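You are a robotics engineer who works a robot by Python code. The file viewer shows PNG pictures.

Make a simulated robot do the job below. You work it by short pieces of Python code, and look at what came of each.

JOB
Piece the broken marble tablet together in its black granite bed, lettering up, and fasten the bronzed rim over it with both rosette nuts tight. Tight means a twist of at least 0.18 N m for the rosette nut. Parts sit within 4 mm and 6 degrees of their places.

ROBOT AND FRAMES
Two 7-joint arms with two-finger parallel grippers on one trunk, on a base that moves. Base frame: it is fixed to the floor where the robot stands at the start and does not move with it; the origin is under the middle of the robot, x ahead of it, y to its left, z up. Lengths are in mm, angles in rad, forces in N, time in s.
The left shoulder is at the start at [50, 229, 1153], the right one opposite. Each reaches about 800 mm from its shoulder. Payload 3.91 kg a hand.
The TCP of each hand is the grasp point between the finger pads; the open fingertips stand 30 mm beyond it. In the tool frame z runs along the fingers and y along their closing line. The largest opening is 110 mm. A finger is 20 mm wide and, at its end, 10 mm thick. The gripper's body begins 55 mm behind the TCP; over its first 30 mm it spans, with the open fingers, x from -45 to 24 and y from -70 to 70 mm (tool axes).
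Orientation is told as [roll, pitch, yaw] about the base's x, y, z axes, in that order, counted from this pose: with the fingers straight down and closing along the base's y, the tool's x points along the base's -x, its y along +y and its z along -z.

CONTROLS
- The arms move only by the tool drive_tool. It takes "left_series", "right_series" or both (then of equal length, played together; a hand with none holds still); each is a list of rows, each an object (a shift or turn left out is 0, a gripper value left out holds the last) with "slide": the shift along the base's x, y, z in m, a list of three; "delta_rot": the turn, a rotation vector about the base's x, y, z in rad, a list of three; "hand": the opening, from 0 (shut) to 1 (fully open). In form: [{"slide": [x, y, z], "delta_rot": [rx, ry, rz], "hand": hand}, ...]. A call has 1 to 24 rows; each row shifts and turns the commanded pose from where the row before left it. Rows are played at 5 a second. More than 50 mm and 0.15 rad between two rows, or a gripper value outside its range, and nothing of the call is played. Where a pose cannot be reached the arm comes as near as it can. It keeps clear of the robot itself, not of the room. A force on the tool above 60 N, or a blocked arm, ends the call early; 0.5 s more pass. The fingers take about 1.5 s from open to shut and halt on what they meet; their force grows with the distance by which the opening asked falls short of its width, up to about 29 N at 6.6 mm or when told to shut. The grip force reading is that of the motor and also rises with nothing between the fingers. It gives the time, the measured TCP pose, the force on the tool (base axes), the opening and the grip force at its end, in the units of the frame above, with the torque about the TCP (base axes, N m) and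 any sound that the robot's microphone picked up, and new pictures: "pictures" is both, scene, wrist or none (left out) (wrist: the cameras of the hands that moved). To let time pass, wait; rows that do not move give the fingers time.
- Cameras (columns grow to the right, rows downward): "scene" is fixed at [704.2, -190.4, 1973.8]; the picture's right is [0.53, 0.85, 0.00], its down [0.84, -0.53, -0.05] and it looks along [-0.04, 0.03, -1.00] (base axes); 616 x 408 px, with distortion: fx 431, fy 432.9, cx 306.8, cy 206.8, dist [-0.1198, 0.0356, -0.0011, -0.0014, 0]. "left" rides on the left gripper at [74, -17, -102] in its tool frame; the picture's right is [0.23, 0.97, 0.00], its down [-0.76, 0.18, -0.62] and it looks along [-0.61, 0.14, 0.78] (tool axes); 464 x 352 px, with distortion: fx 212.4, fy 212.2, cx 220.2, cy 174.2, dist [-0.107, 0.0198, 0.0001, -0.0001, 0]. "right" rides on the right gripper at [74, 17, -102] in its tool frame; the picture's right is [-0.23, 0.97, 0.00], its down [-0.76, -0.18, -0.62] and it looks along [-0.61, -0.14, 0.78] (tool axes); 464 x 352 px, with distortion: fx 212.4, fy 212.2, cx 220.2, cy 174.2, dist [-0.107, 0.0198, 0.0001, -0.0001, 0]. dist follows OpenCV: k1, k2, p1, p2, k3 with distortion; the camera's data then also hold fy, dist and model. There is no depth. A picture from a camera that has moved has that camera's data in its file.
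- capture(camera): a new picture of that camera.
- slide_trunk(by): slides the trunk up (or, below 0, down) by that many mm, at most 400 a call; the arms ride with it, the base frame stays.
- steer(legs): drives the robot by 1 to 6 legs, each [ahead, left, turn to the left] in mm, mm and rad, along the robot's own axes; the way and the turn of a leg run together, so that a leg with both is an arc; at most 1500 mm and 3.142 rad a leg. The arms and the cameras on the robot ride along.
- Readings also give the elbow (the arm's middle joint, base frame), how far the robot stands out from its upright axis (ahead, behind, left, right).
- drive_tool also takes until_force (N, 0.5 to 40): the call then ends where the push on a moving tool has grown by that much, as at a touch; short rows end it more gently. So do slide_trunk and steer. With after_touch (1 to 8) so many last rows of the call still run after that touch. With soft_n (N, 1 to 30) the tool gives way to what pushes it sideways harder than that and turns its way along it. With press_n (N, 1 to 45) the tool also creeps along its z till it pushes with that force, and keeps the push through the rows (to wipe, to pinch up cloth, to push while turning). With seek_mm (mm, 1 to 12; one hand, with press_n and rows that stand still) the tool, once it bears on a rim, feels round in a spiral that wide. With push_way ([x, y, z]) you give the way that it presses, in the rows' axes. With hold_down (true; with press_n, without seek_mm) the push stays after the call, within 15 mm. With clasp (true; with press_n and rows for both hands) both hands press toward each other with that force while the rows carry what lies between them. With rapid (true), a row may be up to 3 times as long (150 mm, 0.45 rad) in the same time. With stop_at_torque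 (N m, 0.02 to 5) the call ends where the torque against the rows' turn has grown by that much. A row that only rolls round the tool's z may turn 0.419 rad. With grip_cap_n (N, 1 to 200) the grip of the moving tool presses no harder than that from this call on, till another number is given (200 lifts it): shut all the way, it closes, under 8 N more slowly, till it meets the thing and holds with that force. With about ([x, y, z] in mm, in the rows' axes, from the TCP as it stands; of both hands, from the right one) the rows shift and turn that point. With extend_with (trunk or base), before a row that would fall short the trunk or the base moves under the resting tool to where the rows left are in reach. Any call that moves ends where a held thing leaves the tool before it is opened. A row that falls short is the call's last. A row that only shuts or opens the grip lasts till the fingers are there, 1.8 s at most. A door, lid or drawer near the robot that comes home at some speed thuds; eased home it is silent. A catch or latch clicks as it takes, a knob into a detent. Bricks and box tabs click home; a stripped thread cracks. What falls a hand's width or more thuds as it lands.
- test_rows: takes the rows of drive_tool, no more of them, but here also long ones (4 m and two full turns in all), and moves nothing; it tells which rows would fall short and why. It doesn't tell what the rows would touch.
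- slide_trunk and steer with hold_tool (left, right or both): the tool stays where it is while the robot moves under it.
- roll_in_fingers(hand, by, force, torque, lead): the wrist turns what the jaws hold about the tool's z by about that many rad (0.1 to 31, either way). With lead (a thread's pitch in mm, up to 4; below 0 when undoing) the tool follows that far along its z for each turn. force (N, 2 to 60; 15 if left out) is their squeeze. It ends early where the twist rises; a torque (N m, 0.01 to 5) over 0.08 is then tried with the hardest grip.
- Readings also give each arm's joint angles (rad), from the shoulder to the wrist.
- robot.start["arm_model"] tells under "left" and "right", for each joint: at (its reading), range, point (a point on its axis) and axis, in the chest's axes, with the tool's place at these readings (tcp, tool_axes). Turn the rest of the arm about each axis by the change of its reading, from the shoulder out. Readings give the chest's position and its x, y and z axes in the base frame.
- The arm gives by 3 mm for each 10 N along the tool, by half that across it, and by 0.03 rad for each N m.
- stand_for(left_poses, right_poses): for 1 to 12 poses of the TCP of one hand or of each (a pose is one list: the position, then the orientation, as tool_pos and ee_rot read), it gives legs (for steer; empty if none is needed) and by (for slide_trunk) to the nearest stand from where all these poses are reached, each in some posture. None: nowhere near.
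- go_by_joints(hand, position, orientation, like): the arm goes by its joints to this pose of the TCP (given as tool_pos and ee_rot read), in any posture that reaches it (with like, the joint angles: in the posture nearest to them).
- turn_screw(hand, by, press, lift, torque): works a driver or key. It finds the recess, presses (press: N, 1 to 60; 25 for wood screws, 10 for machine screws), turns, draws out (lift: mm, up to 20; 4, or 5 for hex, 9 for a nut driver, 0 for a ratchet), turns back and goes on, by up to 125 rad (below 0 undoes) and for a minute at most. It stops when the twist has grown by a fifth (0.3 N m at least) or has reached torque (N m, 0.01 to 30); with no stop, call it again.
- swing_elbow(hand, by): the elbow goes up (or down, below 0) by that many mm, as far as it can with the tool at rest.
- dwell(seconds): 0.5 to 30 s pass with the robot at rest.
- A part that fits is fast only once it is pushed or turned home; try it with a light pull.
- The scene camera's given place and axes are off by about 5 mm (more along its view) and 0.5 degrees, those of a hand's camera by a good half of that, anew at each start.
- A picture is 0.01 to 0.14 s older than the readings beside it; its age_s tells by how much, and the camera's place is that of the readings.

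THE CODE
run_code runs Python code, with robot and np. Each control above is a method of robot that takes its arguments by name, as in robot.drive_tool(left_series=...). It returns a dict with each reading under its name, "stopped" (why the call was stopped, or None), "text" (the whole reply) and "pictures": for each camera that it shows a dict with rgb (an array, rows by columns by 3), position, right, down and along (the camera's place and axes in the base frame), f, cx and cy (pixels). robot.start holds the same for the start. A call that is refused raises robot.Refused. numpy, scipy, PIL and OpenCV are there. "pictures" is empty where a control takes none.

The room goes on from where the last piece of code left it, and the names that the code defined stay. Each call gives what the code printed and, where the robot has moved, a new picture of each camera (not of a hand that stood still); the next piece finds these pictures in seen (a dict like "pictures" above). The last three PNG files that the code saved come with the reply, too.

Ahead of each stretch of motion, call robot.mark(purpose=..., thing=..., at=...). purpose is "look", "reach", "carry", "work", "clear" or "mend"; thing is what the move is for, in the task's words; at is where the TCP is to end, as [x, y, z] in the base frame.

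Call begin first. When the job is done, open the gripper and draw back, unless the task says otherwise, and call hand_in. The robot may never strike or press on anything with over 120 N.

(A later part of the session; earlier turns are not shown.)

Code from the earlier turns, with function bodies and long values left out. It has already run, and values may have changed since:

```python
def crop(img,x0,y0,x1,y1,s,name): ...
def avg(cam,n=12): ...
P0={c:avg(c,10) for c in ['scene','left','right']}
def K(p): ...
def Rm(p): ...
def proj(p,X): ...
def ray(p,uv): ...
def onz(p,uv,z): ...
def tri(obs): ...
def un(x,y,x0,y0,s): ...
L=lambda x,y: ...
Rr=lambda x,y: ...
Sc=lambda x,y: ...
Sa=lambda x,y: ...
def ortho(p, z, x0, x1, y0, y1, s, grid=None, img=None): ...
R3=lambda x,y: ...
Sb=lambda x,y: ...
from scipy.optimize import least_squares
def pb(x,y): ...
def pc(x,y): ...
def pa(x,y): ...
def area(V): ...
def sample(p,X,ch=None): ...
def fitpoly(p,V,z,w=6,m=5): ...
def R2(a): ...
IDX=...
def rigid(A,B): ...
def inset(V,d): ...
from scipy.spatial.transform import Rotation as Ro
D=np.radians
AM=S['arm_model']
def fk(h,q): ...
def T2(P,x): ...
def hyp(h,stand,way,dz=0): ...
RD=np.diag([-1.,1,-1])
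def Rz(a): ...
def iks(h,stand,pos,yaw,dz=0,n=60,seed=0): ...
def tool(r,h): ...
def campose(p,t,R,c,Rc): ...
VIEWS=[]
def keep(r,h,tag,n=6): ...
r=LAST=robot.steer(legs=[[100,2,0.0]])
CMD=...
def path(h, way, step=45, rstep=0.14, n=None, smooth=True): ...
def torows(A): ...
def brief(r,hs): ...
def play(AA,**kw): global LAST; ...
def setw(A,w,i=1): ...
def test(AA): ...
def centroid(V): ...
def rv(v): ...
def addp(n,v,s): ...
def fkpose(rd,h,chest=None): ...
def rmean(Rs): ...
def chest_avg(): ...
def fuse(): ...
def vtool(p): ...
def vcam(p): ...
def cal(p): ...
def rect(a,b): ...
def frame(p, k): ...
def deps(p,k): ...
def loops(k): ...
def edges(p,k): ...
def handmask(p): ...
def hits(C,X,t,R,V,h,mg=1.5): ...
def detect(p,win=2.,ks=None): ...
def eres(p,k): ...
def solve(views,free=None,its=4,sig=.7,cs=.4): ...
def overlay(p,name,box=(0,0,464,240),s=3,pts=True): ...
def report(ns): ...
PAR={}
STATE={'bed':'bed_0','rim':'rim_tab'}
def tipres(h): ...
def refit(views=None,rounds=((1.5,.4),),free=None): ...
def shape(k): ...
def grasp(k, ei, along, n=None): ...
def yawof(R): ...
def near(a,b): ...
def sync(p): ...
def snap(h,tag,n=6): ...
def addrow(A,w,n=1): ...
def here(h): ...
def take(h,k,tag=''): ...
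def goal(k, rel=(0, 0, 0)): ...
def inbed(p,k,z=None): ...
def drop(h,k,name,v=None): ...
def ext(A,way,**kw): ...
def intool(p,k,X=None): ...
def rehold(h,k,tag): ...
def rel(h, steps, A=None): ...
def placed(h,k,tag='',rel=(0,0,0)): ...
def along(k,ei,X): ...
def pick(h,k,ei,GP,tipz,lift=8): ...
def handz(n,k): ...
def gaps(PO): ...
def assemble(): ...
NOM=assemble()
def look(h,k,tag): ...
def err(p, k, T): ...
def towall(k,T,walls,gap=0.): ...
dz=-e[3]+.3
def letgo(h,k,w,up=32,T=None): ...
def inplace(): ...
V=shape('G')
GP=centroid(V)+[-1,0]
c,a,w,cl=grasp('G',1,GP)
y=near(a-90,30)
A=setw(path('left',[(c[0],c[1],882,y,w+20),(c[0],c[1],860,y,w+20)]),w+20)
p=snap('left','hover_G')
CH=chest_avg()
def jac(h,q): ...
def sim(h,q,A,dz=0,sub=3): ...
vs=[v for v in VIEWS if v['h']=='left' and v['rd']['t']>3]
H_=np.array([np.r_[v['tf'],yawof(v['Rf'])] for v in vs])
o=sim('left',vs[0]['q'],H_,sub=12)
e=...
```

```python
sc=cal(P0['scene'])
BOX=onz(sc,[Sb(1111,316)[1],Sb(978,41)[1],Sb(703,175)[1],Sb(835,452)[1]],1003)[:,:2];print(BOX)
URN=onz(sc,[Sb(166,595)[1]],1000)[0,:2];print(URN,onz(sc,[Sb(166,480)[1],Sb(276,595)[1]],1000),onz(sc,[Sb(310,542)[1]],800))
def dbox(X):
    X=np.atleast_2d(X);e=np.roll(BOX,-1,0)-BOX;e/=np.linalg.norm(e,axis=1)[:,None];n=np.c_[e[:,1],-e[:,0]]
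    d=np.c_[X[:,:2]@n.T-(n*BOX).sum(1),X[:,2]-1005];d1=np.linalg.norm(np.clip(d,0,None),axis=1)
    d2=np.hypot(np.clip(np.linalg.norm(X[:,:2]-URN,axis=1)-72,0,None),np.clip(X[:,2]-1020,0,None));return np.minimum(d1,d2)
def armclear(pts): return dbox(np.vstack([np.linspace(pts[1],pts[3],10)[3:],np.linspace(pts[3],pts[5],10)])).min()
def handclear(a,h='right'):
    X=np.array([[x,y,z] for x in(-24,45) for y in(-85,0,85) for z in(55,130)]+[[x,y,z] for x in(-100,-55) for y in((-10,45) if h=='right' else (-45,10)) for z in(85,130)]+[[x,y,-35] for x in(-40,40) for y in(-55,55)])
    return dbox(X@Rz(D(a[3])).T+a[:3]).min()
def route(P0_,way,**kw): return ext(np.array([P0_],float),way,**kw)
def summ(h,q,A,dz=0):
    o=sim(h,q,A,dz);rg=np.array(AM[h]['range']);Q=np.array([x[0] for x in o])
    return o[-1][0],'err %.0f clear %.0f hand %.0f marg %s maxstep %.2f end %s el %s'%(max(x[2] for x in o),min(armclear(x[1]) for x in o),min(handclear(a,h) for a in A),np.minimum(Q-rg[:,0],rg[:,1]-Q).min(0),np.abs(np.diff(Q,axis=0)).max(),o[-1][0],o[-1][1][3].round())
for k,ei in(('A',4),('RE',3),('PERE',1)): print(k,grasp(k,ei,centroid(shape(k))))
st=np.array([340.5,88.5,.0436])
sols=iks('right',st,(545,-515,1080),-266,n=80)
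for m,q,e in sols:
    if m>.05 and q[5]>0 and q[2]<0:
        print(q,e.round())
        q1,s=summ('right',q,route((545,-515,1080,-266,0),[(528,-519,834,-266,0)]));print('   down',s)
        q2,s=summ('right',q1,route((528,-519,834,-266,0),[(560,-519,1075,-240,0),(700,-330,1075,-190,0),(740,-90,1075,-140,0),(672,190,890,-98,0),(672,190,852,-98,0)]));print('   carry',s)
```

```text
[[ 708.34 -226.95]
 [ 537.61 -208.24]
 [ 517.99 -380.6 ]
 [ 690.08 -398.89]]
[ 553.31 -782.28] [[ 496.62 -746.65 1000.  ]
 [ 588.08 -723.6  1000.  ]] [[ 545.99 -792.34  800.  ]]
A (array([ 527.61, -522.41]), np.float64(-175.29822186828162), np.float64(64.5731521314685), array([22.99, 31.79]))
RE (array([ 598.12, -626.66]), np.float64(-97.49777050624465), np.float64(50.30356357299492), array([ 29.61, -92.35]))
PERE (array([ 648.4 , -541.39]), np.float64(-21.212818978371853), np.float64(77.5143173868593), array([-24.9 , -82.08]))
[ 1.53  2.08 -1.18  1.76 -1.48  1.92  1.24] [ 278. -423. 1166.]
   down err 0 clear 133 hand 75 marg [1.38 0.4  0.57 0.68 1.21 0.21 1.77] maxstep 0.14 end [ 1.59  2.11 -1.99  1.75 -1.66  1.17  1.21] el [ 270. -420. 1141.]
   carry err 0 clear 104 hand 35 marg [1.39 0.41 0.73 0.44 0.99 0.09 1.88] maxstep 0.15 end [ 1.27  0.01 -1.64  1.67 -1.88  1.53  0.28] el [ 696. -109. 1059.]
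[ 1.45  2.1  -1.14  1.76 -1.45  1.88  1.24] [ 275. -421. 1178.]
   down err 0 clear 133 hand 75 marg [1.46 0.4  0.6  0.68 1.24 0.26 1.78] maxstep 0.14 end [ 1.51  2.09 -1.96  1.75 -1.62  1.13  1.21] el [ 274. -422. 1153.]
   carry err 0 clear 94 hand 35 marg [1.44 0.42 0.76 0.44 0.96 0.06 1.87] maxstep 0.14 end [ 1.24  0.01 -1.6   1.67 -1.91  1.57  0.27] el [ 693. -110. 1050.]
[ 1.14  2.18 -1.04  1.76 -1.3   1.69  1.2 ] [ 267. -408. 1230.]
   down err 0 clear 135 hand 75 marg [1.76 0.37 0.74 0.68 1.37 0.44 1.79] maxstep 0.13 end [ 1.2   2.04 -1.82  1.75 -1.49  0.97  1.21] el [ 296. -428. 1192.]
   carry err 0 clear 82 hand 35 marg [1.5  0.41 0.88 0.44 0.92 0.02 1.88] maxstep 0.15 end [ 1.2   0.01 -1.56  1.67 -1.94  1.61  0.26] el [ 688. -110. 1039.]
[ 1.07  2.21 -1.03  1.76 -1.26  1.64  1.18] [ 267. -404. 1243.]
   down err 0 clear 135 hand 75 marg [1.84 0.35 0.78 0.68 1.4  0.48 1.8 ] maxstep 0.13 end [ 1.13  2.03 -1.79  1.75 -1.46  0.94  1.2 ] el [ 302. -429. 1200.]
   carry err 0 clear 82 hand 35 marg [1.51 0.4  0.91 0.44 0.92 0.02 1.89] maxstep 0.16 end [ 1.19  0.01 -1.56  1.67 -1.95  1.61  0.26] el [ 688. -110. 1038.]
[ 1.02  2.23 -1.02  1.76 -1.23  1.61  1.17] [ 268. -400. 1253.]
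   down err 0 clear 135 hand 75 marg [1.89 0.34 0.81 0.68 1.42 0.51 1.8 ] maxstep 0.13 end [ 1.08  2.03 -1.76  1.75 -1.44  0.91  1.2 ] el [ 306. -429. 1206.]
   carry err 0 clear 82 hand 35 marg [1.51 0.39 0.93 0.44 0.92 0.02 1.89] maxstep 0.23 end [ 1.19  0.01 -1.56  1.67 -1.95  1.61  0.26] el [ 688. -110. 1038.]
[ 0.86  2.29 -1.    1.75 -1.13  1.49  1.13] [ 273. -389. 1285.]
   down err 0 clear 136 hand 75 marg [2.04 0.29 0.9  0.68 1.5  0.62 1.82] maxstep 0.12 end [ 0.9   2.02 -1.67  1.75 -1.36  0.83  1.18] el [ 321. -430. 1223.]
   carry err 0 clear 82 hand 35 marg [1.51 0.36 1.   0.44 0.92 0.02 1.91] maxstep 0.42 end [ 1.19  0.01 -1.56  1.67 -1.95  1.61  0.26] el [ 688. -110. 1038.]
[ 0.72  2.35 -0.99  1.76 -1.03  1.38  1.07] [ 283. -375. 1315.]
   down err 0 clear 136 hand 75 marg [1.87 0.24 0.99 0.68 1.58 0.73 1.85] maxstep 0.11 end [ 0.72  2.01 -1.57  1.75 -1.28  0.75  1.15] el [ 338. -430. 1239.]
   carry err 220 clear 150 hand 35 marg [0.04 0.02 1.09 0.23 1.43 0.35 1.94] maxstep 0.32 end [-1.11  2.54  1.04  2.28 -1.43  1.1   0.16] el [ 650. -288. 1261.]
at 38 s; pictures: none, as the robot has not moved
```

```python
def ik1(h,pos,yaw,q0,fix=None):
    pt=CH[1].T@(np.array(pos,float)-CH[0]);Rt=CH[1].T@Rz(D(yaw))@RD
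    def f(q):
        t,R,_=fk(h,q);return np.r_[(t-pt)/200,Ro.from_matrix(R@Rt.T).as_rotvec(),q[0]-q0[0]]
    r=least_squares(f,q0);return r.x,r.cost
qn=np.array(LAST['right_joint angles'])
for E in [(680,-490,1080,-230),(600,-510,1030,-255)]:
  for j1 in (1.7,1.9,2.05):
    q,cst=ik1('right',E[:3],E[3],[j1,1.6,-1.4,1.6,-1.5,1.9,.9]);print(E,q,round(cst,6))
    tr=[]
    for u in np.linspace(0,1,9):
        t,R,pts=fk('right',qn+(q-qn)*u);tr.append(np.r_[CH[1]@t+CH[0],np.degrees(np.arccos(-R[2,2]))].round().astype(int).tolist())
    print('   ',tr)
    legs=[('toA',[(540,-520,900,-265,0),(528,-522,834,-265,0)]),
     ('A',[(535,-522,880,-262,0),(700,-490,1070,-215,0),(760,-120,1070,-145,0),(672,190,890,-98,0),(672,190,852,-98,0)]),
     ('toRE',[(672,190,890,-98,0),(760,-120,1070,-140,0),(700,-490,1070,-200,0),(598,-626,900,-277,0),(598,-626,834,-277,0)]),
     ('RE',[(598,-626,880,-277,0),(700,-490,1070,-240,0),(760,-130,1070,-200,0),(664,70,900,-188,0),(664,70,852,-188,0)]),
     ('toP',[(664,70,900,-188,0),(760,-130,1070,-170,0),(700,-490,1070,-130,0),(648,-541,900,-111,0),(648,-541,834,-111,0)]),
     ('P',[(648,-541,900,-111,0),(700,-490,1070,-130,0),(760,-130,1070,-170,0),(612,80,900,-188,0),(612,80,852,-188,0)])]
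    cur=list(E)+[0]
    for nm,w_ in legs:
        q,s=summ('right',q,route(cur,w_));cur=w_[-1];print('   ',nm,s)
```

```text
(680, -490, 1080, -230) [ 1.7   1.66 -1.31  1.55 -1.59  1.96  0.8 ] 0.0
code36:13: RuntimeWarning: invalid value encountered in arccos
  t,R,pts=fk('right',qn+(q-qn)*u);tr.append(np.r_[CH[1]@t+CH[0],np.degrees(np.arccos(-R[2,2]))].round().astype(int).tolist())
code36:13: RuntimeWarning: invalid value encountered in cast
  t,R,pts=fk('right',qn+(q-qn)*u);tr.append(np.r_[CH[1]@t+CH[0],np.degrees(np.arccos(-R[2,2]))].round().astype(int).tolist())
    [[740, -145, 1117, -9223372036854775808], [743, -236, 1157, 7], [724, -320, 1180, 11], [696, -389, 1181, 12], [670, -439, 1164, 11], [655, -470, 1135, 9], [654, -485, 1106, 6], [664, -490, 1086, 4], [680, -490, 1080, -9223372036854775808]]
    toA err 0 clear 135 hand 35 marg [1.3  0.43 0.57 0.72 1.2  0.15 1.82] maxstep 0.14 end [ 1.61  2.11 -2.    1.74 -1.66  1.19  1.18] el [ 269. -419. 1138.]
    A err 0 clear 125 hand 24 marg [1.26 0.41 0.71 0.48 1.05 0.09 1.87] maxstep 0.12 end [ 1.35  0.   -1.71  1.67 -1.81  1.46  0.3 ] el [ 701. -107. 1081.]
    toRE err 0 clear 91 hand 0 marg [1.27 0.44 0.57 0.48 1.12 0.09 1.91] maxstep 0.16 end [ 1.49  1.71 -1.99  1.09 -1.31  1.14  1.06] el [ 388. -448. 1146.]
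    RE err 0 clear 74 hand 0 marg [1.26 0.77 0.72 0.37 0.99 0.09 1.13] maxstep 0.12 end [ 1.33  0.4  -1.71  2.04 -1.88  1.47  1.86] el [ 689. -227. 1079.]
    toP err 0 clear 97 hand 26 marg [1.27 0.79 0.69 0.37 1.09 0.09 1.14] maxstep 0.24 end [ 1.42  1.71 -1.87  1.41 -1.47  1.13 -1.48] el [ 391. -449. 1150.]
    P err 0 clear 72 hand 25 marg [1.27 0.73 0.8  0.26 0.95 0.09 0.95] maxstep 0.23 end [ 1.32  0.33 -1.76  2.16 -1.92  1.48  2.05] el [ 693. -207. 1075.]
(680, -490, 1080, -230) [ 1.9   1.66 -1.49  1.55 -1.61  1.98  0.8 ] 0.0
    [[740, -145, 1117, -9223372036854775808], [742, -242, 1160, 8], [719, -330, 1183, 12], [686, -400, 1182, 12], [659, -449, 1160, 11], [646, -476, 1127, 9], [649, -488, 1098, 7], [662, -490, 1080, 4], [680, -490, 1080, -9223372036854775808]]
    toA err 0 clear 132 hand 35 marg [1.1  0.4  0.5  0.72 1.1  0.11 1.83] maxstep 0.14 end [ 1.83  2.17 -2.07  1.74 -1.76  1.32  1.16] el [ 260. -411. 1102.]
    A err 0 clear 143 hand 24 marg [1.07 0.39 0.64 0.48 1.13 0.09 1.89] maxstep 0.13 end [ 1.44 -0.01 -1.8   1.67 -1.72  1.36  0.32] el [ 706. -101. 1108.]
    toRE err 0 clear 91 hand 0 marg [1.07 0.43 0.4  0.48 1.21 0.09 1.9 ] maxstep 0.18 end [ 1.73  1.73 -2.16  1.09 -1.39  1.18  1.07] el [ 383. -448. 1136.]
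    RE err 0 clear 105 hand 0 marg [1.06 0.75 0.58 0.37 1.05 0.09 1.11] maxstep 0.12 end [ 1.46  0.37 -1.84  2.04 -1.81  1.35  1.89] el [ 698. -220. 1113.]
    toP err 0 clear 130 hand 26 marg [1.09 0.78 0.53 0.37 1.16 0.09 1.12] maxstep 0.24 end [ 1.63  1.72 -2.04  1.41 -1.51  1.16 -1.47] el [ 387. -448. 1142.]
    P err 0 clear 110 hand 25 marg [1.09 0.7  0.65 0.26 1.01 0.09 0.91] maxstep 0.23 end [ 1.46  0.3  -1.88  2.16 -1.85  1.36  2.09] el [ 703. -198. 1112.]
(680, -490, 1080, -230) [ 2.05  1.66 -1.62  1.55 -1.63  1.99  0.79] 0.0
    [[740, -145, 1117, -9223372036854775808], [740, -246, 1162, 8], [714, -337, 1186, 12], [679, -408, 1182, 13], [651, -455, 1156, 11], [640, -481, 1121, 9], [646, -489, 1091, 7], [662, -490, 1076, 5], [680, -490, 1080, -9223372036854775808]]
    toA err 0 clear 129 hand 35 marg [0.94 0.35 0.46 0.72 1.02 0.07 1.85] maxstep 0.13 end [ 1.98  2.22 -2.1   1.74 -1.85  1.42  1.13] el [ 257. -402. 1073.]
    A err 0 clear 139 hand 24 marg [0.93 0.37 0.59 0.48 1.06 0.08 1.91] maxstep 0.13 end [ 1.51 -0.03 -1.87  1.67 -1.66  1.28  0.33] el [ 707.  -96. 1128.]
    toRE err 0 clear 91 hand 0 marg [0.93 0.42 0.28 0.48 1.18 0.08 1.9 ] maxstep 0.20 end [ 1.93  1.76 -2.29  1.09 -1.46  1.22  1.08] el [ 379. -447. 1125.]
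    RE err 0 clear 105 hand 0 marg [0.92 0.74 0.48 0.37 1.1  0.08 1.09] maxstep 0.12 end [ 1.55  0.34 -1.93  2.04 -1.76  1.25  1.91] el [ 702. -212. 1139.]
    toP err 0 clear 135 hand 26 marg [0.95 0.77 0.4  0.37 1.21 0.09 1.11] maxstep 0.24 end [ 1.79  1.73 -2.16  1.41 -1.55  1.19 -1.47] el [ 384. -448. 1134.]
    P err 0 clear 140 hand 25 marg [0.95 0.67 0.53 0.26 1.05 0.09 0.88] maxstep 0.23 end [ 1.55  0.26 -1.96  2.16 -1.81  1.26  2.12] el [ 707. -188. 1140.]
(600, -510, 1030, -255) [ 1.7   1.95 -1.43  1.72 -1.58  1.83  1.13] 0.0
    [[740, -145, 1117, -9223372036854775808], [740, -233, 1152, 8], [719, -316, 1177, 13], [684, -387, 1183, 14], [646, -442, 1169, 13], [616, -479, 1139, 11], [598, -501, 1101, 7], [593, -510, 1062, 3], [600, -510, 1030, -9223372036854775808]]
    toA err 0 clear 134 hand 63 marg [1.27 0.42 0.54 0.71 1.16 0.29 1.82] maxstep 0.14 end [ 1.69  2.13 -2.03  1.74 -1.7   1.24  1.17] el [ 265. -416. 1125.]
    A err 0 clear 137 hand 24 marg [1.19 0.4  0.68 0.48 1.09 0.09 1.88] maxstep 0.12 end [ 1.38 -0.   -1.74  1.67 -1.78  1.42  0.31] el [ 703. -105. 1091.]
    toRE err 0 clear 91 hand 0 marg [1.19 0.44 0.51 0.48 1.16 0.09 1.91] maxstep 0.17 end [ 1.58  1.72 -2.06  1.09 -1.34  1.15  1.06] el [ 387. -448. 1143.]
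    RE err 0 clear 87 hand 0 marg [1.18 0.76 0.67 0.37 1.01 0.09 1.13] maxstep 0.12 end [ 1.38  0.39 -1.76  2.04 -1.85  1.42  1.87] el [ 693. -225. 1092.]
    toP err 0 clear 111 hand 26 marg [1.21 0.79 0.63 0.37 1.12 0.09 1.13] maxstep 0.24 end [ 1.5   1.71 -1.93  1.41 -1.49  1.14 -1.48] el [ 390. -449. 1147.]
    P err 0 clear 86 hand 25 marg [1.21 0.72 0.74 0.26 0.97 0.09 0.94] maxstep 0.23 end [ 1.37  0.32 -1.8   2.16 -1.89  1.44  2.07] el [ 697. -204. 1089.]
(600, -510, 1030, -255) [ 1.9   1.94 -1.56  1.72 -1.64  1.91  1.12] 0.0
    [[740, -145, 1117, -9223372036854775808], [738, -239, 1157, 9], [712, -326, 1185, 14], [672, -399, 1190, 15], [631, -454, 1172, 14], [600, -489, 1138, 11], [586, -508, 1097, 7], [587, -513, 1058, 3], [600, -510, 1030, -9223372036854775808]]
    toA err 0 clear 130 hand 63 marg [1.07 0.38 0.48 0.71 1.06 0.2  1.83] maxstep 0.13 end [ 1.89  2.19 -2.08  1.74 -1.8   1.36  1.15] el [ 258. -407. 1090.]
    A err 0 clear 141 hand 24 marg [1.01 0.38 0.62 0.48 1.1  0.08 1.9 ] maxstep 0.13 end [ 1.47 -0.02 -1.83  1.67 -1.7   1.33  0.33] el [ 707.  -99. 1117.]
    toRE err 0 clear 91 hand 0 marg [1.01 0.43 0.35 0.48 1.21 0.09 1.9 ] maxstep 0.19 end [ 1.81  1.74 -2.21  1.09 -1.41  1.19  1.07] el [ 381. -448. 1132.]
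    RE err 0 clear 105 hand 0 marg [1.   0.75 0.54 0.37 1.07 0.09 1.1 ] maxstep 0.12 end [ 1.5   0.36 -1.88  2.04 -1.79  1.31  1.9 ] el [ 700. -217. 1124.]
    toP err 0 clear 136 hand 26 marg [1.03 0.78 0.47 0.37 1.18 0.09 1.12] maxstep 0.24 end [ 1.69  1.72 -2.09  1.41 -1.53  1.18 -1.47] el [ 386. -448. 1139.]
    P err 0 clear 123 hand 25 marg [1.03 0.69 0.6  0.26 1.03 0.09 0.9 ] maxstep 0.23 end [ 1.5   0.29 -1.91  2.16 -1.84  1.31  2.1 ] el [ 705. -194. 1123.]
(600, -510, 1030, -255) [ 2.05  1.94 -1.65  1.72 -1.69  1.96  1.12] 0.0
    [[740, -145, 1117, -9223372036854775808], [737, -243, 1161, 10], [707, -334, 1190, 15], [662, -408, 1195, 16], [619, -463, 1174, 14], [588, -497, 1136, 11], [577, -512, 1093, 7], [582, -514, 1055, 3], [600, -510, 1030, -9223372036854775808]]
    toA err 0 clear 127 hand 63 marg [0.93 0.33 0.45 0.71 0.98 0.14 1.85] maxstep 0.12 end [ 2.04  2.24 -2.11  1.74 -1.88  1.46  1.12] el [ 257. -399. 1063.]
    A err 0 clear 137 hand 24 marg [0.87 0.35 0.58 0.48 1.03 0.08 1.92] maxstep 0.13 end [ 1.54 -0.04 -1.89  1.67 -1.64  1.26  0.33] el [ 708.  -93. 1136.]
    toRE err 0 clear 91 hand 0 marg [0.87 0.41 0.24 0.48 1.16 0.08 1.9 ] maxstep 0.21 end [ 2.01  1.77 -2.33  1.09 -1.49  1.24  1.08] el [ 377. -446. 1120.]
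    RE err 0 clear 105 hand 0 marg [0.86 0.73 0.44 0.37 1.12 0.08 1.08] maxstep 0.12 end [ 1.58  0.33 -1.96  2.04 -1.74  1.22  1.92] el [ 703. -208. 1148.]
    toP err 0 clear 134 hand 26 marg [0.9  0.77 0.36 0.37 1.21 0.08 1.11] maxstep 0.24 end [ 1.85  1.74 -2.21  1.41 -1.56  1.21 -1.47] el [ 383. -448. 1131.]
    P err 0 clear 146 hand 25 marg [0.9  0.65 0.49 0.26 1.07 0.09 0.87] maxstep 0.23 end [ 1.59  0.25 -1.99  2.16 -1.79  1.22  2.13] el [ 708. -184. 1149.]
at 38 s; pictures: none, as the robot has not moved
```

```python
E=(630,-505,1070,-248)
q,cst=ik1('right',E[:3],E[3],[1.95,1.8,-1.5,1.6,-1.5,1.9,.9]);print(q,cst)
robot.mark(purpose='reach',thing='marble tablet piece À',at=[528,-522,834])
r=LAST=robot.go_by_joints(hand='right',position=list(E[:3]),orientation=[0,0,float(D(E[3]+360))],like=[float(x) for x in q])
CMD['right'].update(p=np.array(E[:3],float),yaw=E[3]);brief(r,['right'])
p=snap('right','toA');refit([p],((4,2),(2,1)));refit();overlay(p,'a.png');report(['cam_right',p['id']])
```

```text
[ 1.95  1.81 -1.5   1.64 -1.64  2.01  1.04] 8.800125586383049e-18
right t 42.7 pos [629.9, -505.0, 1070.3] cmd [ 630. -505. 1070.] rot [ -0.17   0.06 111.96] F [-0.9, 0.1, 0.7] T [0.03, 0.01, 0.0] w 109.9 0.0 
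    q [1.929, 1.81, -1.491, 1.639, -1.628, 2.0, 1.044] el [362.1, -445.7, 1134.3] chest [339.6, 88.1, 1153.1] STOP: None
cam_right [73.869, 18.575, -100.984, 0.003, 0.004, 0.002] +- [0.303, 0.251, 0.386, 0.001, 0.001, 0.001]
v22 [0.086, -0.213, 0.015, -0.0, -0.0, 0.0] +- [0.327, 0.337, 0.342, 0.001, 0.001, 0.001]
at 43 s; pictures: scene, right, a.png
```

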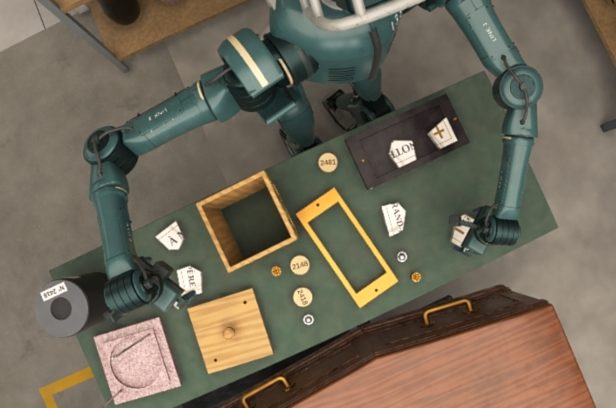

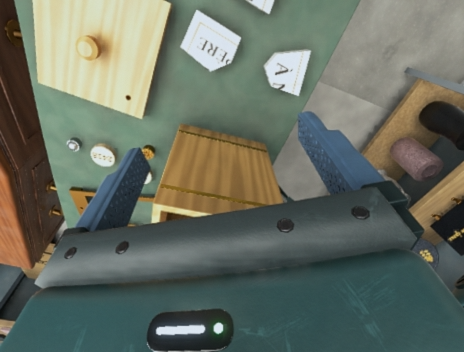

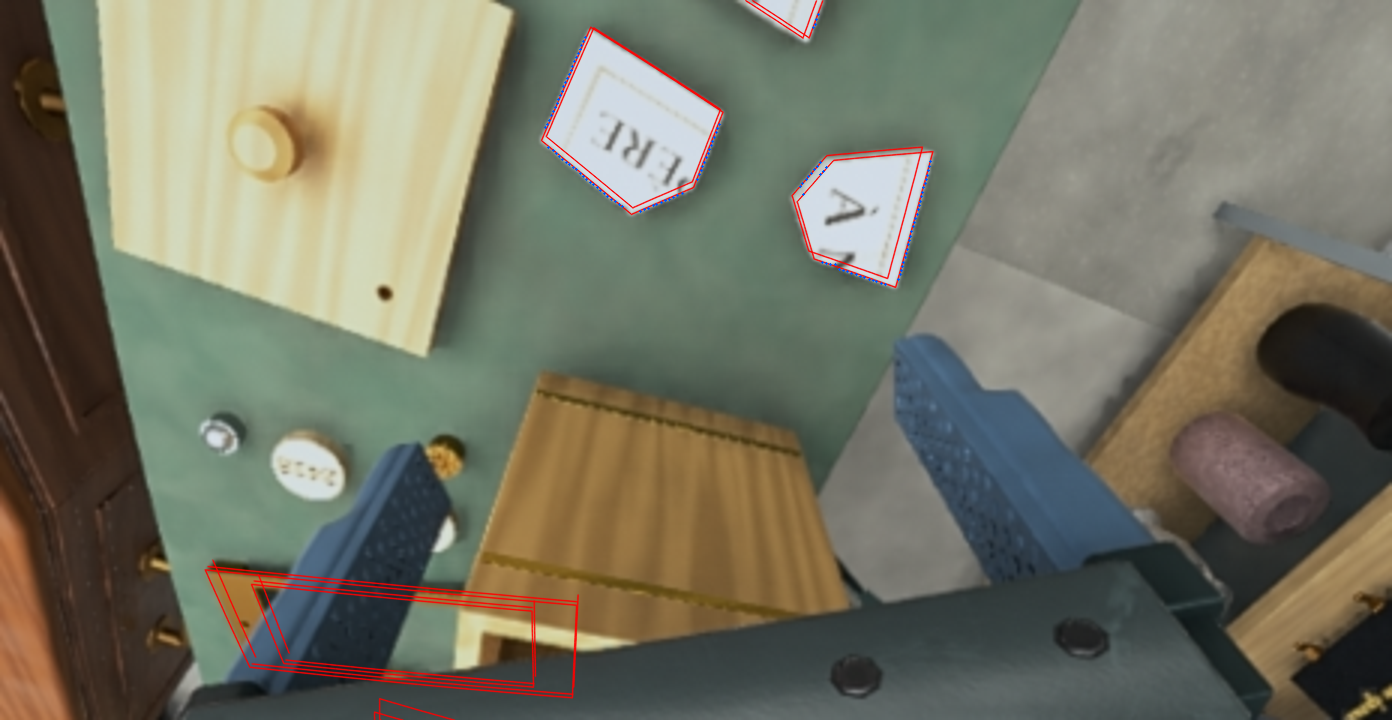

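```python
V=shape('A');GP=centroid(V)+[0,1];print(V,centroid(V))
c,a,w,cl=grasp('A',4,GP);print(c,a,w);y=near(a-90,-265)
A=setw(path('right',[(c[0]+5,c[1],900,y,w+20),(c[0],c[1],860,y,w+20)]),w+20);test({'right':A});print(summ('right',LAST['right_joint angles'],A)[1])
r=play({'right':A})
p=snap('right','hover_A');refit([p],((4,2),(2,1)));refit();print(vtool(p)[0],intool(p,'A'),grasp('A',4,GP),shape('A'),centroid(shape('A')))
overlay(p,'a.png')
```

```text
[[54.66 67.18]
 [ 5.13 56.61]
 [-9.17 34.78]
 [ 6.11  6.58]
 [55.71 -3.55]] [28.41 31.84]
[ 527.3 -521.6] -175.36812301265934 64.30760690567308
right 6 every row is in reach
err 0 clear 137 hand 58 marg [1.06 0.36 0.57 0.71 1.08 0.09 1.84] maxstep 0.12 end [ 1.88  2.21 -2.    1.77 -1.79  1.44  1.15] el [ 253. -405. 1092.]
["right joints allow a turn about the tool's z of: [1.745, -4.189]"]
right t 44.4 pos [526.4, -522.3, 858.5] cmd [ 527.3 -521.6  860. ] rot [ 0.   -0.06 94.71] F [0.3, 0.0, 0.1] T [0.03, 0.03, 0.0] w 83.8 0.0 
    q [1.662, 2.154, -1.929, 1.77, -1.676, 1.307, 1.169] el [256.9, -414.9, 1126.5] chest [340.6, 88.1, 1151.6] STOP: None
[ 526.49 -522.09  858.74] [[-33.32  31.56 -42.87]
 [-23.03 -18.86 -42.89]
 [ -1.6  -32.96 -42.94]
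 [ 26.11 -17.85 -43.02]
 [ 37.09  31.58 -43.05]] (array([ 527.12, -521.34]), np.float64(-175.23655802630333), np.float64(64.53343653709278), array([23.09, 32.79])) [[55.02 67.  ]
 [ 4.71 56.23]
 [-9.19 34.67]
 [ 6.19  7.1 ]
 [55.72 -3.4 ]] [28.54 31.94]
at 44 s; pictures: scene, right, a.png
```

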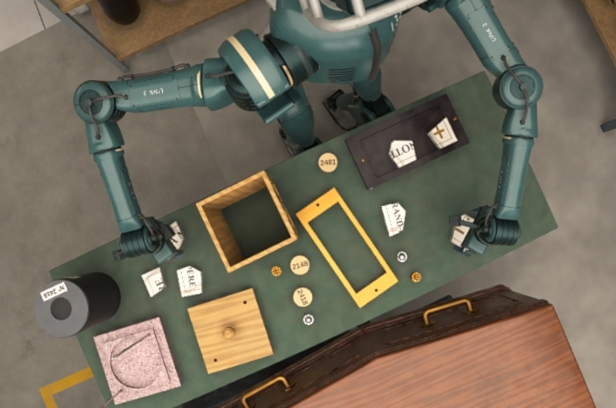

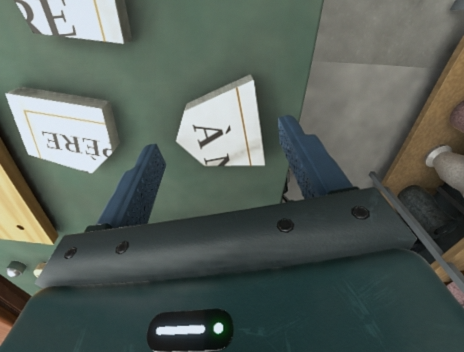

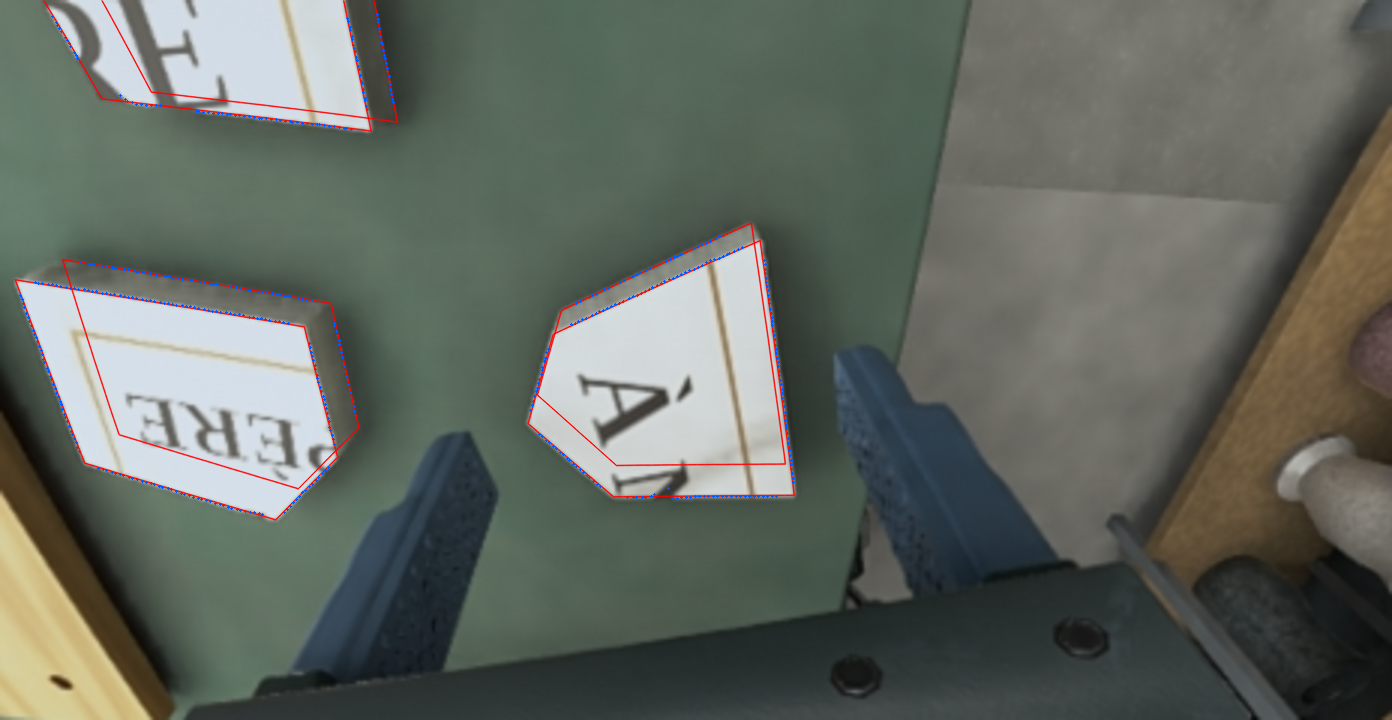

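```python
p=pick('right','A',4,GP,4.5)
NOM=assemble();print(NOM)
g=goal('A',NOM['A']);g[3]=near(g[3],-98);print(g)
A=path('right',[(535,-524,890,-262,0),(690,-500,1075,-220,0),(770,-130,1075,-150,0),(g[0]+8,g[1]-25,900,g[3]-2,0),(g[0],g[1],g[2]+22,g[3],0)],step=32)
test({'right':A});print(summ('right',LAST['right_joint angles'],A)[1])
for a_,(q,pts,e) in zip(A[1:],sim('right',LAST['right_joint angles'],A)): print(a_.round(),pts[3].round(),round(armclear(pts)))
```

```text
["right joints allow a turn about the tool's z of: [1.745, -4.189]"]
right t 46.2 pos [527.1, -521.8, 835.6] cmd [ 527.9 -520.9  835.7] rot [ 0.   -0.06 94.82] F [0.2, -0.4, 0.5] T [-0.02, -0.01, 0.01] w 64.3 28.5 
    q [1.662, 2.128, -2.007, 1.744, -1.684, 1.227, 1.176] el [265.5, -415.9, 1130.5] chest [340.6, 88.0, 1151.7] STOP: None
expected width 64.53343653709278
["right joints allow a turn about the tool's z of: [1.745, -4.189]"]
right t 47.1 pos [526.9, -522.3, 843.4] cmd [ 527.9 -520.9  843.7] rot [ 0.   -0.06 94.82] F [-0.6, 0.5, -2.0] T [0.03, 0.0, 0.0] w 64.3 28.5 
    q [1.651, 2.136, -1.974, 1.758, -1.679, 1.251, 1.178] el [262.1, -416.3, 1127.9] chest [340.7, 87.9, 1151.7] STOP: None
A_hand [32.27, -23.428, -19.599, 1.56, 0.006, 0.006] +- [0.123, 0.103, 0.222, 0.003, 0.007, 0.005]
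[ 526.93 -520.88  843.98] [[-34.14  32.31 -18.89]
 [-23.91 -18.12 -19.24]
 [ -2.49 -32.25 -19.45]
 [ 25.24 -17.17 -19.52]
 [ 36.27  32.25 -19.3 ]] [[  0.64   5.45 -19.25]]
wall gap, crack [0.53 1.44] rms 0.4056613852433705
{'cross': array([ 0.  , -0.28,  0.83]), 'G': array([ 0.  , -0.2 ,  1.09]), 'NOTR': array([-0.  , -0.43,  0.51]), 'RAND': array([-0.01, -0.6 ,  0.64]), 'PERE': array([ 0.01, -1.42,  0.62]), 'RE': array([-0.  , -0.14,  0.53]), 'A': array([-0.01, -0.67,  0.75])}
[672.43 189.11 851.32 -97.68]
right 33 every row is in reach
err 0 clear 124 hand 35 marg [1.24 0.41 0.69 0.5  1.09 0.07 1.86] maxstep 0.09 end [ 1.38  0.01 -1.68  1.69 -1.77  1.49  0.31] el [ 704. -108. 1092.]
[ 533. -523.  875. -263.    0.] [ 261. -415. 1136.] 147
[ 546. -522.  903. -259.    0.] [ 268. -419. 1139.] 158
[ 566. -519.  928. -253.    0.] [ 282. -425. 1141.] 167
[ 587. -516.  952. -248.    0.] [ 298. -431. 1142.] 176
[ 607. -513.  976. -243.    0.] [ 317. -437. 1144.] 185
[ 627. -510. 1000. -237.    0.] [ 338. -442. 1146.] 192
[ 647. -507. 1024. -232.    0.] [ 360. -446. 1148.] 196
[ 668. -503. 1048. -226.    0.] [ 385. -448. 1152.] 196
[ 687. -490. 1068. -219.    0.] [ 408. -449. 1155.] 187
[ 698. -462. 1075. -213.    0.] [ 418. -448. 1157.] 183
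[ 705. -431. 1075. -207.    0.] [ 425. -448. 1158.] 181
[ 712. -400. 1075. -201.    0.] [ 434. -447. 1159.] 178
[ 718. -369. 1075. -195.    0.] [ 447. -445. 1161.] 175
[ 725. -338. 1075. -189.    0.] [ 462. -442. 1164.] 171
[ 732. -307. 1075. -184.    0.] [ 480. -438. 1166.] 168
[ 738. -276. 1075. -178.    0.] [ 500. -432. 1169.] 166
[ 745. -246. 1075. -172.    0.] [ 521. -424. 1172.] 165
[ 752. -215. 1075. -166.    0.] [ 544. -413. 1175.] 165
[ 758. -184. 1075. -160.    0.] [ 567. -399. 1179.] 165
[ 764. -153. 1074. -154.    0.] [ 590. -383. 1181.] 165
[ 765. -122. 1067. -149.    0.] [ 608. -367. 1181.] 164
[ 759.  -94. 1054. -144.    0.] [ 623. -354. 1178.] 162
[ 751.  -68. 1038. -139.    0.] [ 636. -340. 1173.] 159
[ 743.  -42. 1022. -135.    0.] [ 649. -324. 1167.] 156
[ 735.  -15. 1007. -130.    0.] [ 663. -305. 1161.] 152
[ 727.   11.  991. -126.    0.] [ 675. -284. 1154.] 148
[ 719.   37.  975. -121.    0.] [ 686. -261. 1147.] 142
[ 711.   64.  960. -117.    0.] [ 695. -236. 1139.] 134
[ 703.   90.  944. -112.    0.] [ 702. -211. 1130.] 126
[ 695.  116.  929. -108.    0.] [ 706. -184. 1122.] 124
[ 687.  142.  913. -103.    0.] [ 708. -157. 1114.] 129
[ 679.  168.  895. -100.    0.] [ 707. -131. 1104.] 137
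[672. 189. 873. -98.   0.] [ 704. -108. 1092.] 144
at 47 s; pictures: scene, right, a.png
```

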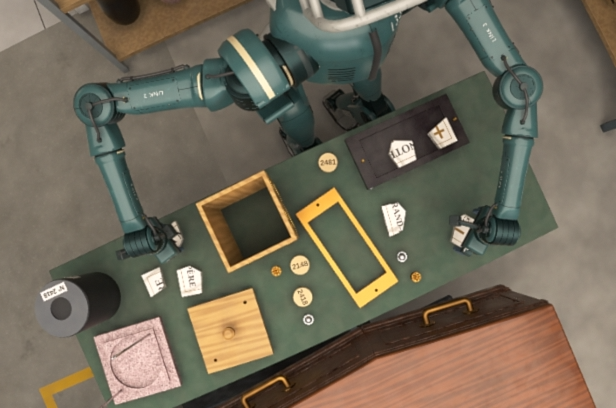

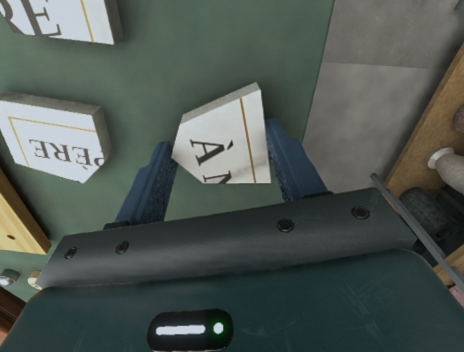

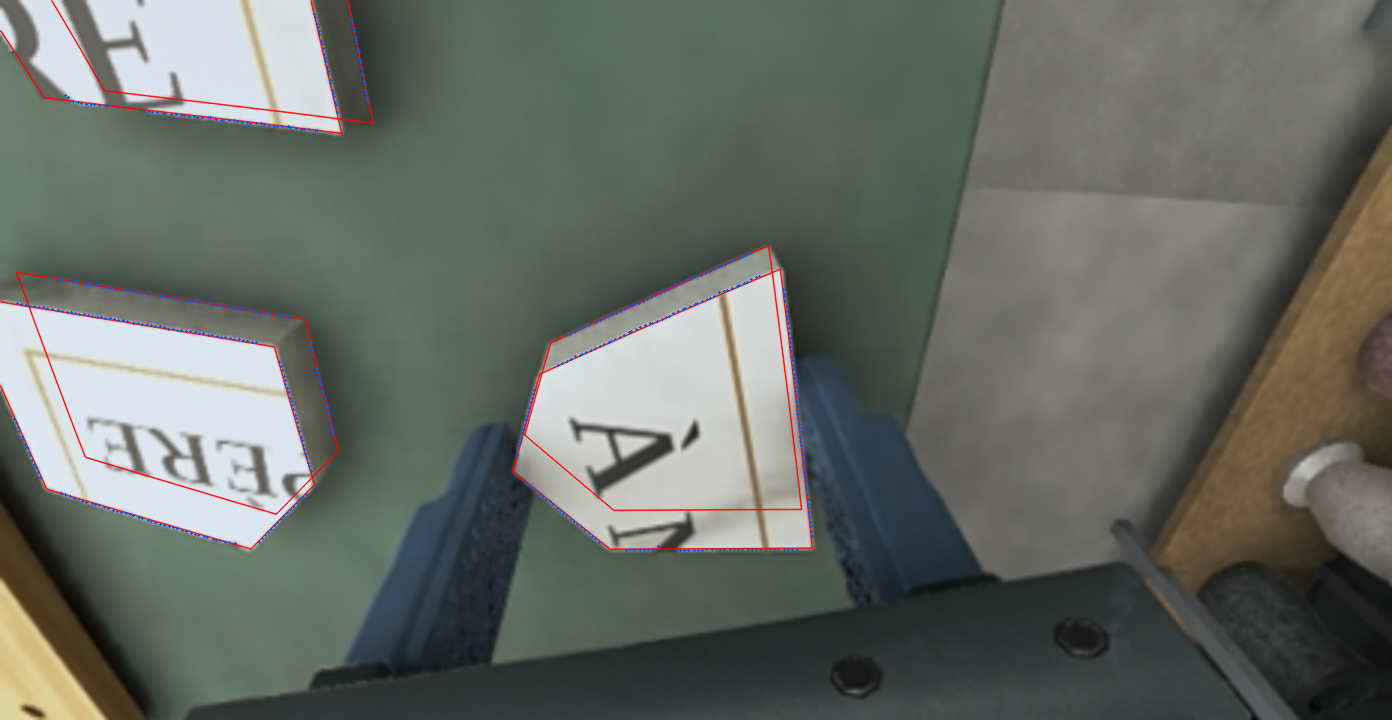

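```python
def play2(h,A,i,minclear=85):
    r=play({h:A[:i+1]})
    if r['stopped']: return False
    cl=min(armclear(x[1]) for x in sim(h,r[h+'_joint angles'],A[i:]));print('clear',cl)
    if cl<minclear: return False
    return not play({h:A[i:]})['stopped']
robot.mark(purpose='carry',thing='marble tablet piece À',at=list(g[:3]))
if play2('right',A,22):
    p=look('right','A','over');refit();print(inbed(p,'A'))
```

```text
["right joints allow a turn about the tool's z of: [2.443, -3.491]"]
right t 51.9 pos [758.2, -95.9, 1052.9] cmd [ 759.1  -94.2 1053.7] rot [  -0.11   -0.06 -143.87] F [0.3, -0.3, -1.3] T [0.01, -0.02, -0.01] w 64.3 28.9 
    q [1.682, 0.88, -1.403, 1.965, -1.403, 1.777, 0.522] el [619.3, -356.2, 1184.2] chest [340.7, 88.8, 1152.2] STOP: None
clear 126.24787433196205
["right joints allow a turn about the tool's z of: [2.967, -3.316]"]
right t 54.6 pos [670.8, 188.4, 873.6] cmd [672.4 189.1 873.3] rot [  0.34   0.11 -97.63] F [0.7, -0.2, -1.3] T [-0.02, 0.03, 0.01] w 64.3 28.7 
    q [1.395, 0.009, -1.684, 1.698, -1.766, 1.482, 0.314] el [703.8, -110.6, 1097.1] chest [340.1, 87.7, 1151.4] STOP: None
tool [670.91 189.07 874.34] tilt [-0.54 -1.13]
[[ 53.87  67.38  18.7 ]
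 [  3.29  56.97  18.15]
 [-10.66  35.57  17.61]
 [  4.25   7.88  17.13]
 [ 53.96  -3.2   17.23]]
[[ 53.86  67.39  18.7 ]
 [  3.27  56.97  18.17]
 [-10.67  35.57  17.64]
 [  4.24   7.88  17.16]
 [ 53.95  -3.19  17.24]]
at 55 s; pictures: scene, right, a.png
```

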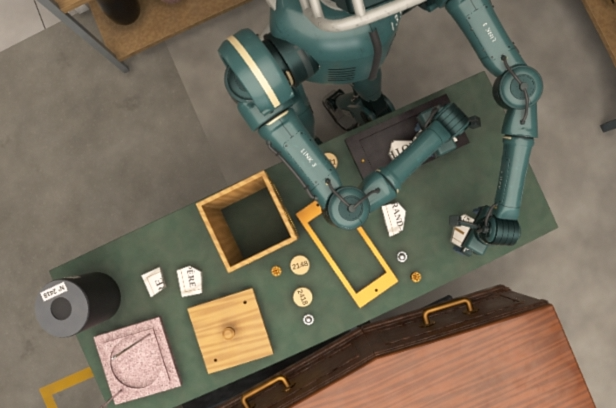

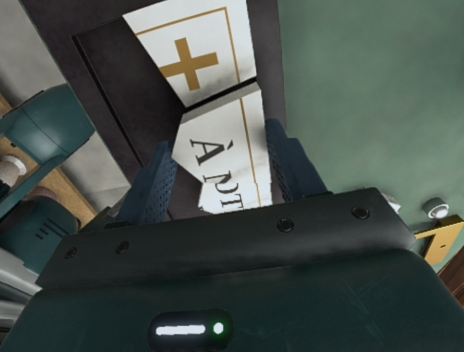

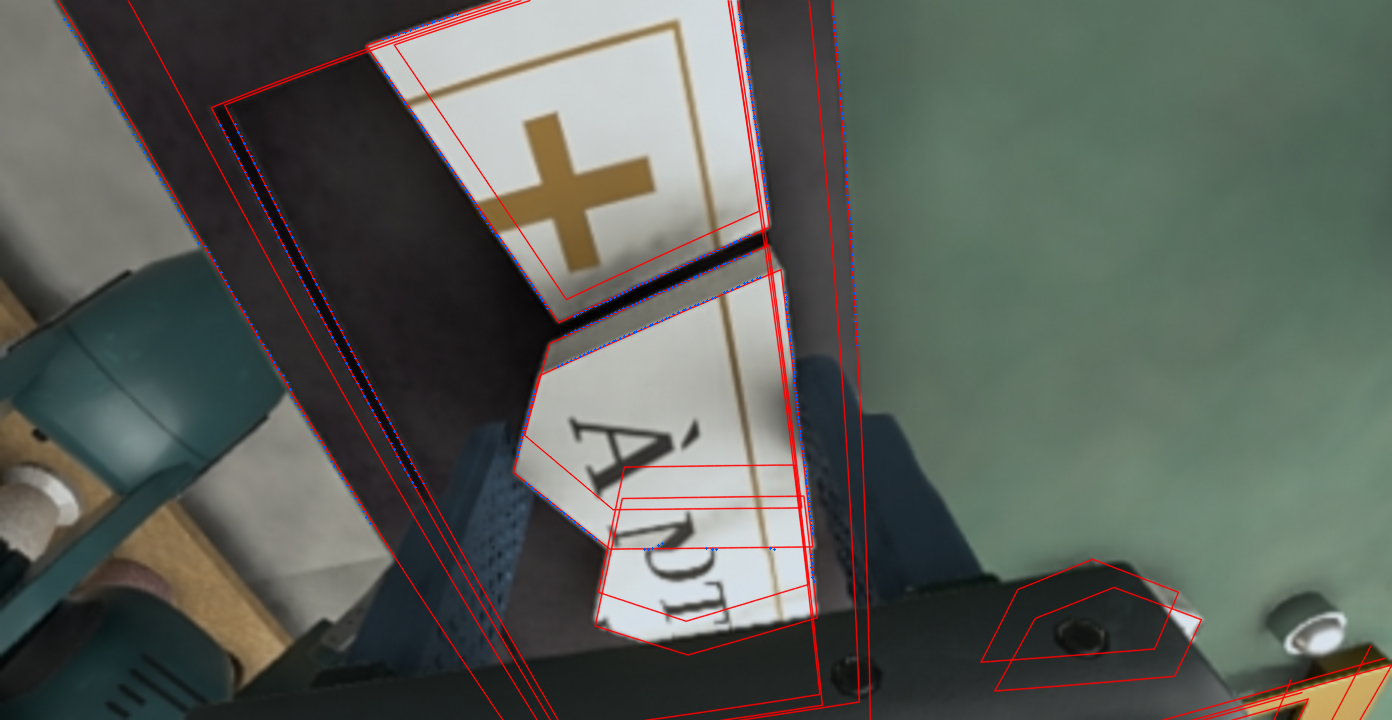

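```python
def same(p,k):
    # try the first in-hand pose on this picture
    n=p['state'][k];e1=np.abs(eres(p,k));p['state'][k]=k+'_hand';e0=np.abs(eres(p,k));print('resid first pose',np.percentile(e0,[50,85]),'new',np.percentile(e1,[50,85]))
    if np.percentile(e0,85)<.5: STATE[k]=k+'_hand';refit([p])
    else: p['state'][k]=n
    print(inbed(p,k))
def heldpose(p,k):
    th,t=rigid(shape(k),inbed(p,k)[:,:2]);return np.r_[th,t]
def mygaps(k,T): return {a:b for a,b in gaps({**inplace(),k:T}).items() if k in a}
def best(k,wall=.6,crack=1.5):
    PO=inplace()
    def f(x):
        return np.concatenate([(v-crack if a[1] in IDX else 3*(v-wall)) for a,v in gaps({**PO,k:x}).items() if k in a]+[.05*((shape(k)@R2(x[0]).T+x[1:])-(shape(k)@R2(NOM[k][0]).T+NOM[k][1:])).ravel()])
    return least_squares(f,NOM[k]).x
same(p,'A');T=best('A',.5);print(mygaps('A',T));e=err(p,'A',T);print(e)
dz=-(e[3]-PAR['dep'][0]-2.5)
r=play({'right':rel('right',[(e[0],e[1],-3,e[2]),(0,0,(dz+3)/3),(0,0,(dz+3)/3),(0,0,(dz+3)/3)])},until_force=5)
p=look('right','A','low');same(p,'A');print(mygaps('A',heldpose(p,'A')),err(p,'A',T))
```

```text
resid first pose [0.21 0.37] new [0.08 0.24]
[[ 53.9   67.4   18.87]
 [  3.37  56.99  18.05]
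 [-10.61  35.58  17.54]
 [  4.3    7.89  17.31]
 [ 53.95  -3.22  17.78]]
{('A', 'cross'): array([1.2 , 1.45]), ('A', 'NOTR'): array([1.44, 1.21]), ('A', 'top'): array([0.49, 0.49])}
[ 1.1   0.01 -0.04 23.27]
["right joints allow a turn about the tool's z of: [2.967, -3.316]"]
right t 55.8 pos [672.3, 188.0, 858.6] cmd [673.5 189.  857.9] rot [  0.34   0.23 -97.63] F [-0.5, 1.2, -0.5] T [0.03, 0.04, 0.02] w 64.3 28.5 
    q [1.37, 0.012, -1.709, 1.682, -1.792, 1.456, 0.305] el [703.2, -109.4, 1086.3] chest [340.1, 87.9, 1151.4] STOP: None
tool [672.2  187.64 858.65] tilt [-0.57 -1.07]
[[55.34 66.24  3.18]
 [ 4.77 55.78  2.6 ]
 [-9.16 34.39  2.07]
 [ 5.68  6.71  1.63]
 [55.4  -4.35  1.78]]
resid first pose [0.1  0.25] new [0.06 0.21]
[[55.36 66.19  3.23]
 [ 4.77 55.75  2.47]
 [-9.15 34.37  1.93]
 [ 5.67  6.7   1.6 ]
 [55.39 -4.45  1.97]]
{('A', 'cross'): array([2.53, 2.77]), ('A', 'NOTR'): array([0.38, 0.12]), ('A', 'top'): array([0.27, 0.3 ])} [-0.32  1.22 -0.02  7.61]
at 56 s; pictures: scene, right, a.png
```

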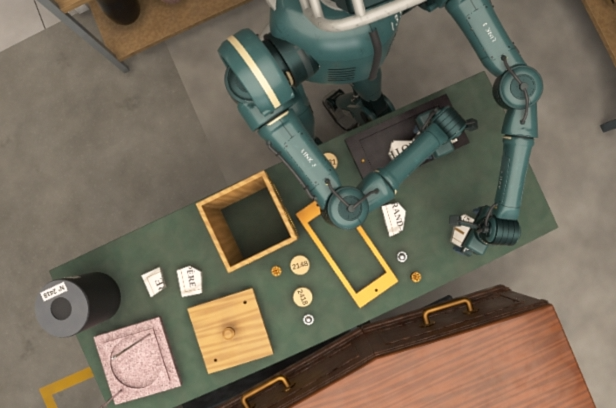

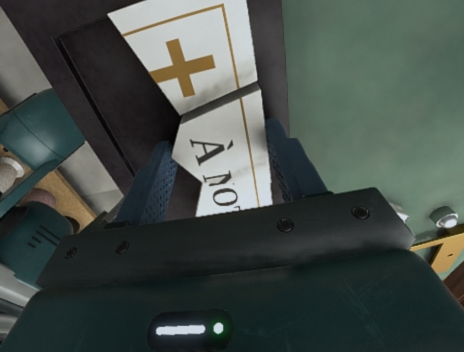

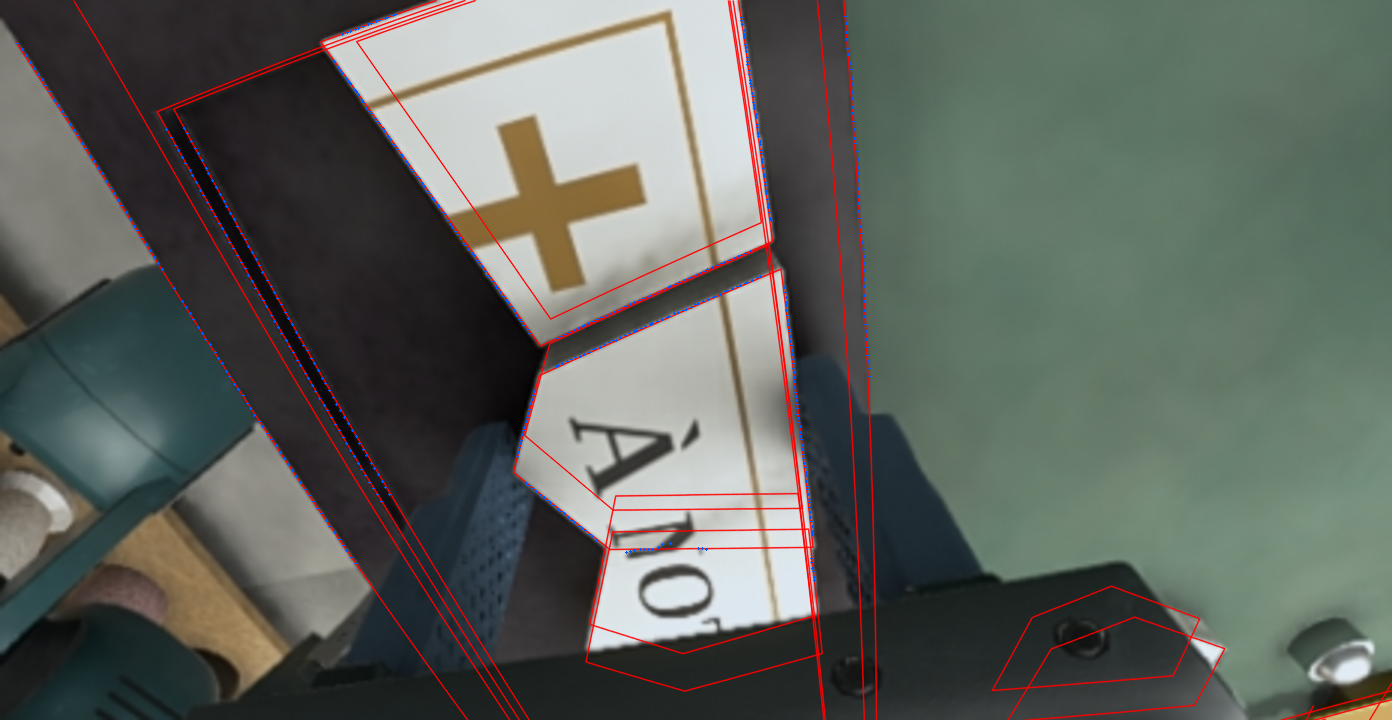

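```python
dz=PAR['zbed'][0]+30.6-vtool(p)[0][2]
r=play({'right':rel('right',[(-.8,1.2,-.8),(0,0.2,(dz+.8)/2),(0.7,0,(dz+.8)/2),(0,0,0),(0,0,0)])},until_force=5)
p=look('right','A','in');same(p,'A');print(mygaps('A',heldpose(p,'A')),err(p,'A',T))
```

```text
["right joints allow a turn about the tool's z of: [2.967, -3.316]"]
right t 57.0 pos [673.0, 190.8, 852.0] cmd [673.6 190.4 851.5] rot [  0.4    0.06 -97.69] F [-1.2, 0.2, 1.0] T [-0.02, -0.05, 0.02] w 64.3 29.2 
    q [1.36, 0.002, -1.719, 1.665, -1.803, 1.445, 0.3] el [702.5, -107.1, 1086.4] chest [340.0, 87.9, 1151.4] STOP: None
tool [672.67 190.5  852.07] tilt [-0.99 -1.31]
[[55.36 69.02 -2.95]
 [ 4.74 58.47 -3.93]
 [-9.06 37.12 -4.66]
 [ 5.76  9.47 -5.15]
 [55.55 -1.61 -4.72]]
resid first pose [0.13 0.47] new [0.07 0.17]
[[55.37 69.09 -3.17]
 [ 4.78 58.57 -4.05]
 [-9.07 37.2  -4.66]
 [ 5.73  9.53 -5.01]
 [55.5  -1.55 -4.57]]
{('A', 'cross'): array([-0.31,  0.01]), ('A', 'NOTR'): array([3.18, 2.97]), ('A', 'top'): array([0.2 , 0.32])} [-0.37 -1.64 -0.09  1.09]
at 57 s; pictures: scene, right, a.png
```

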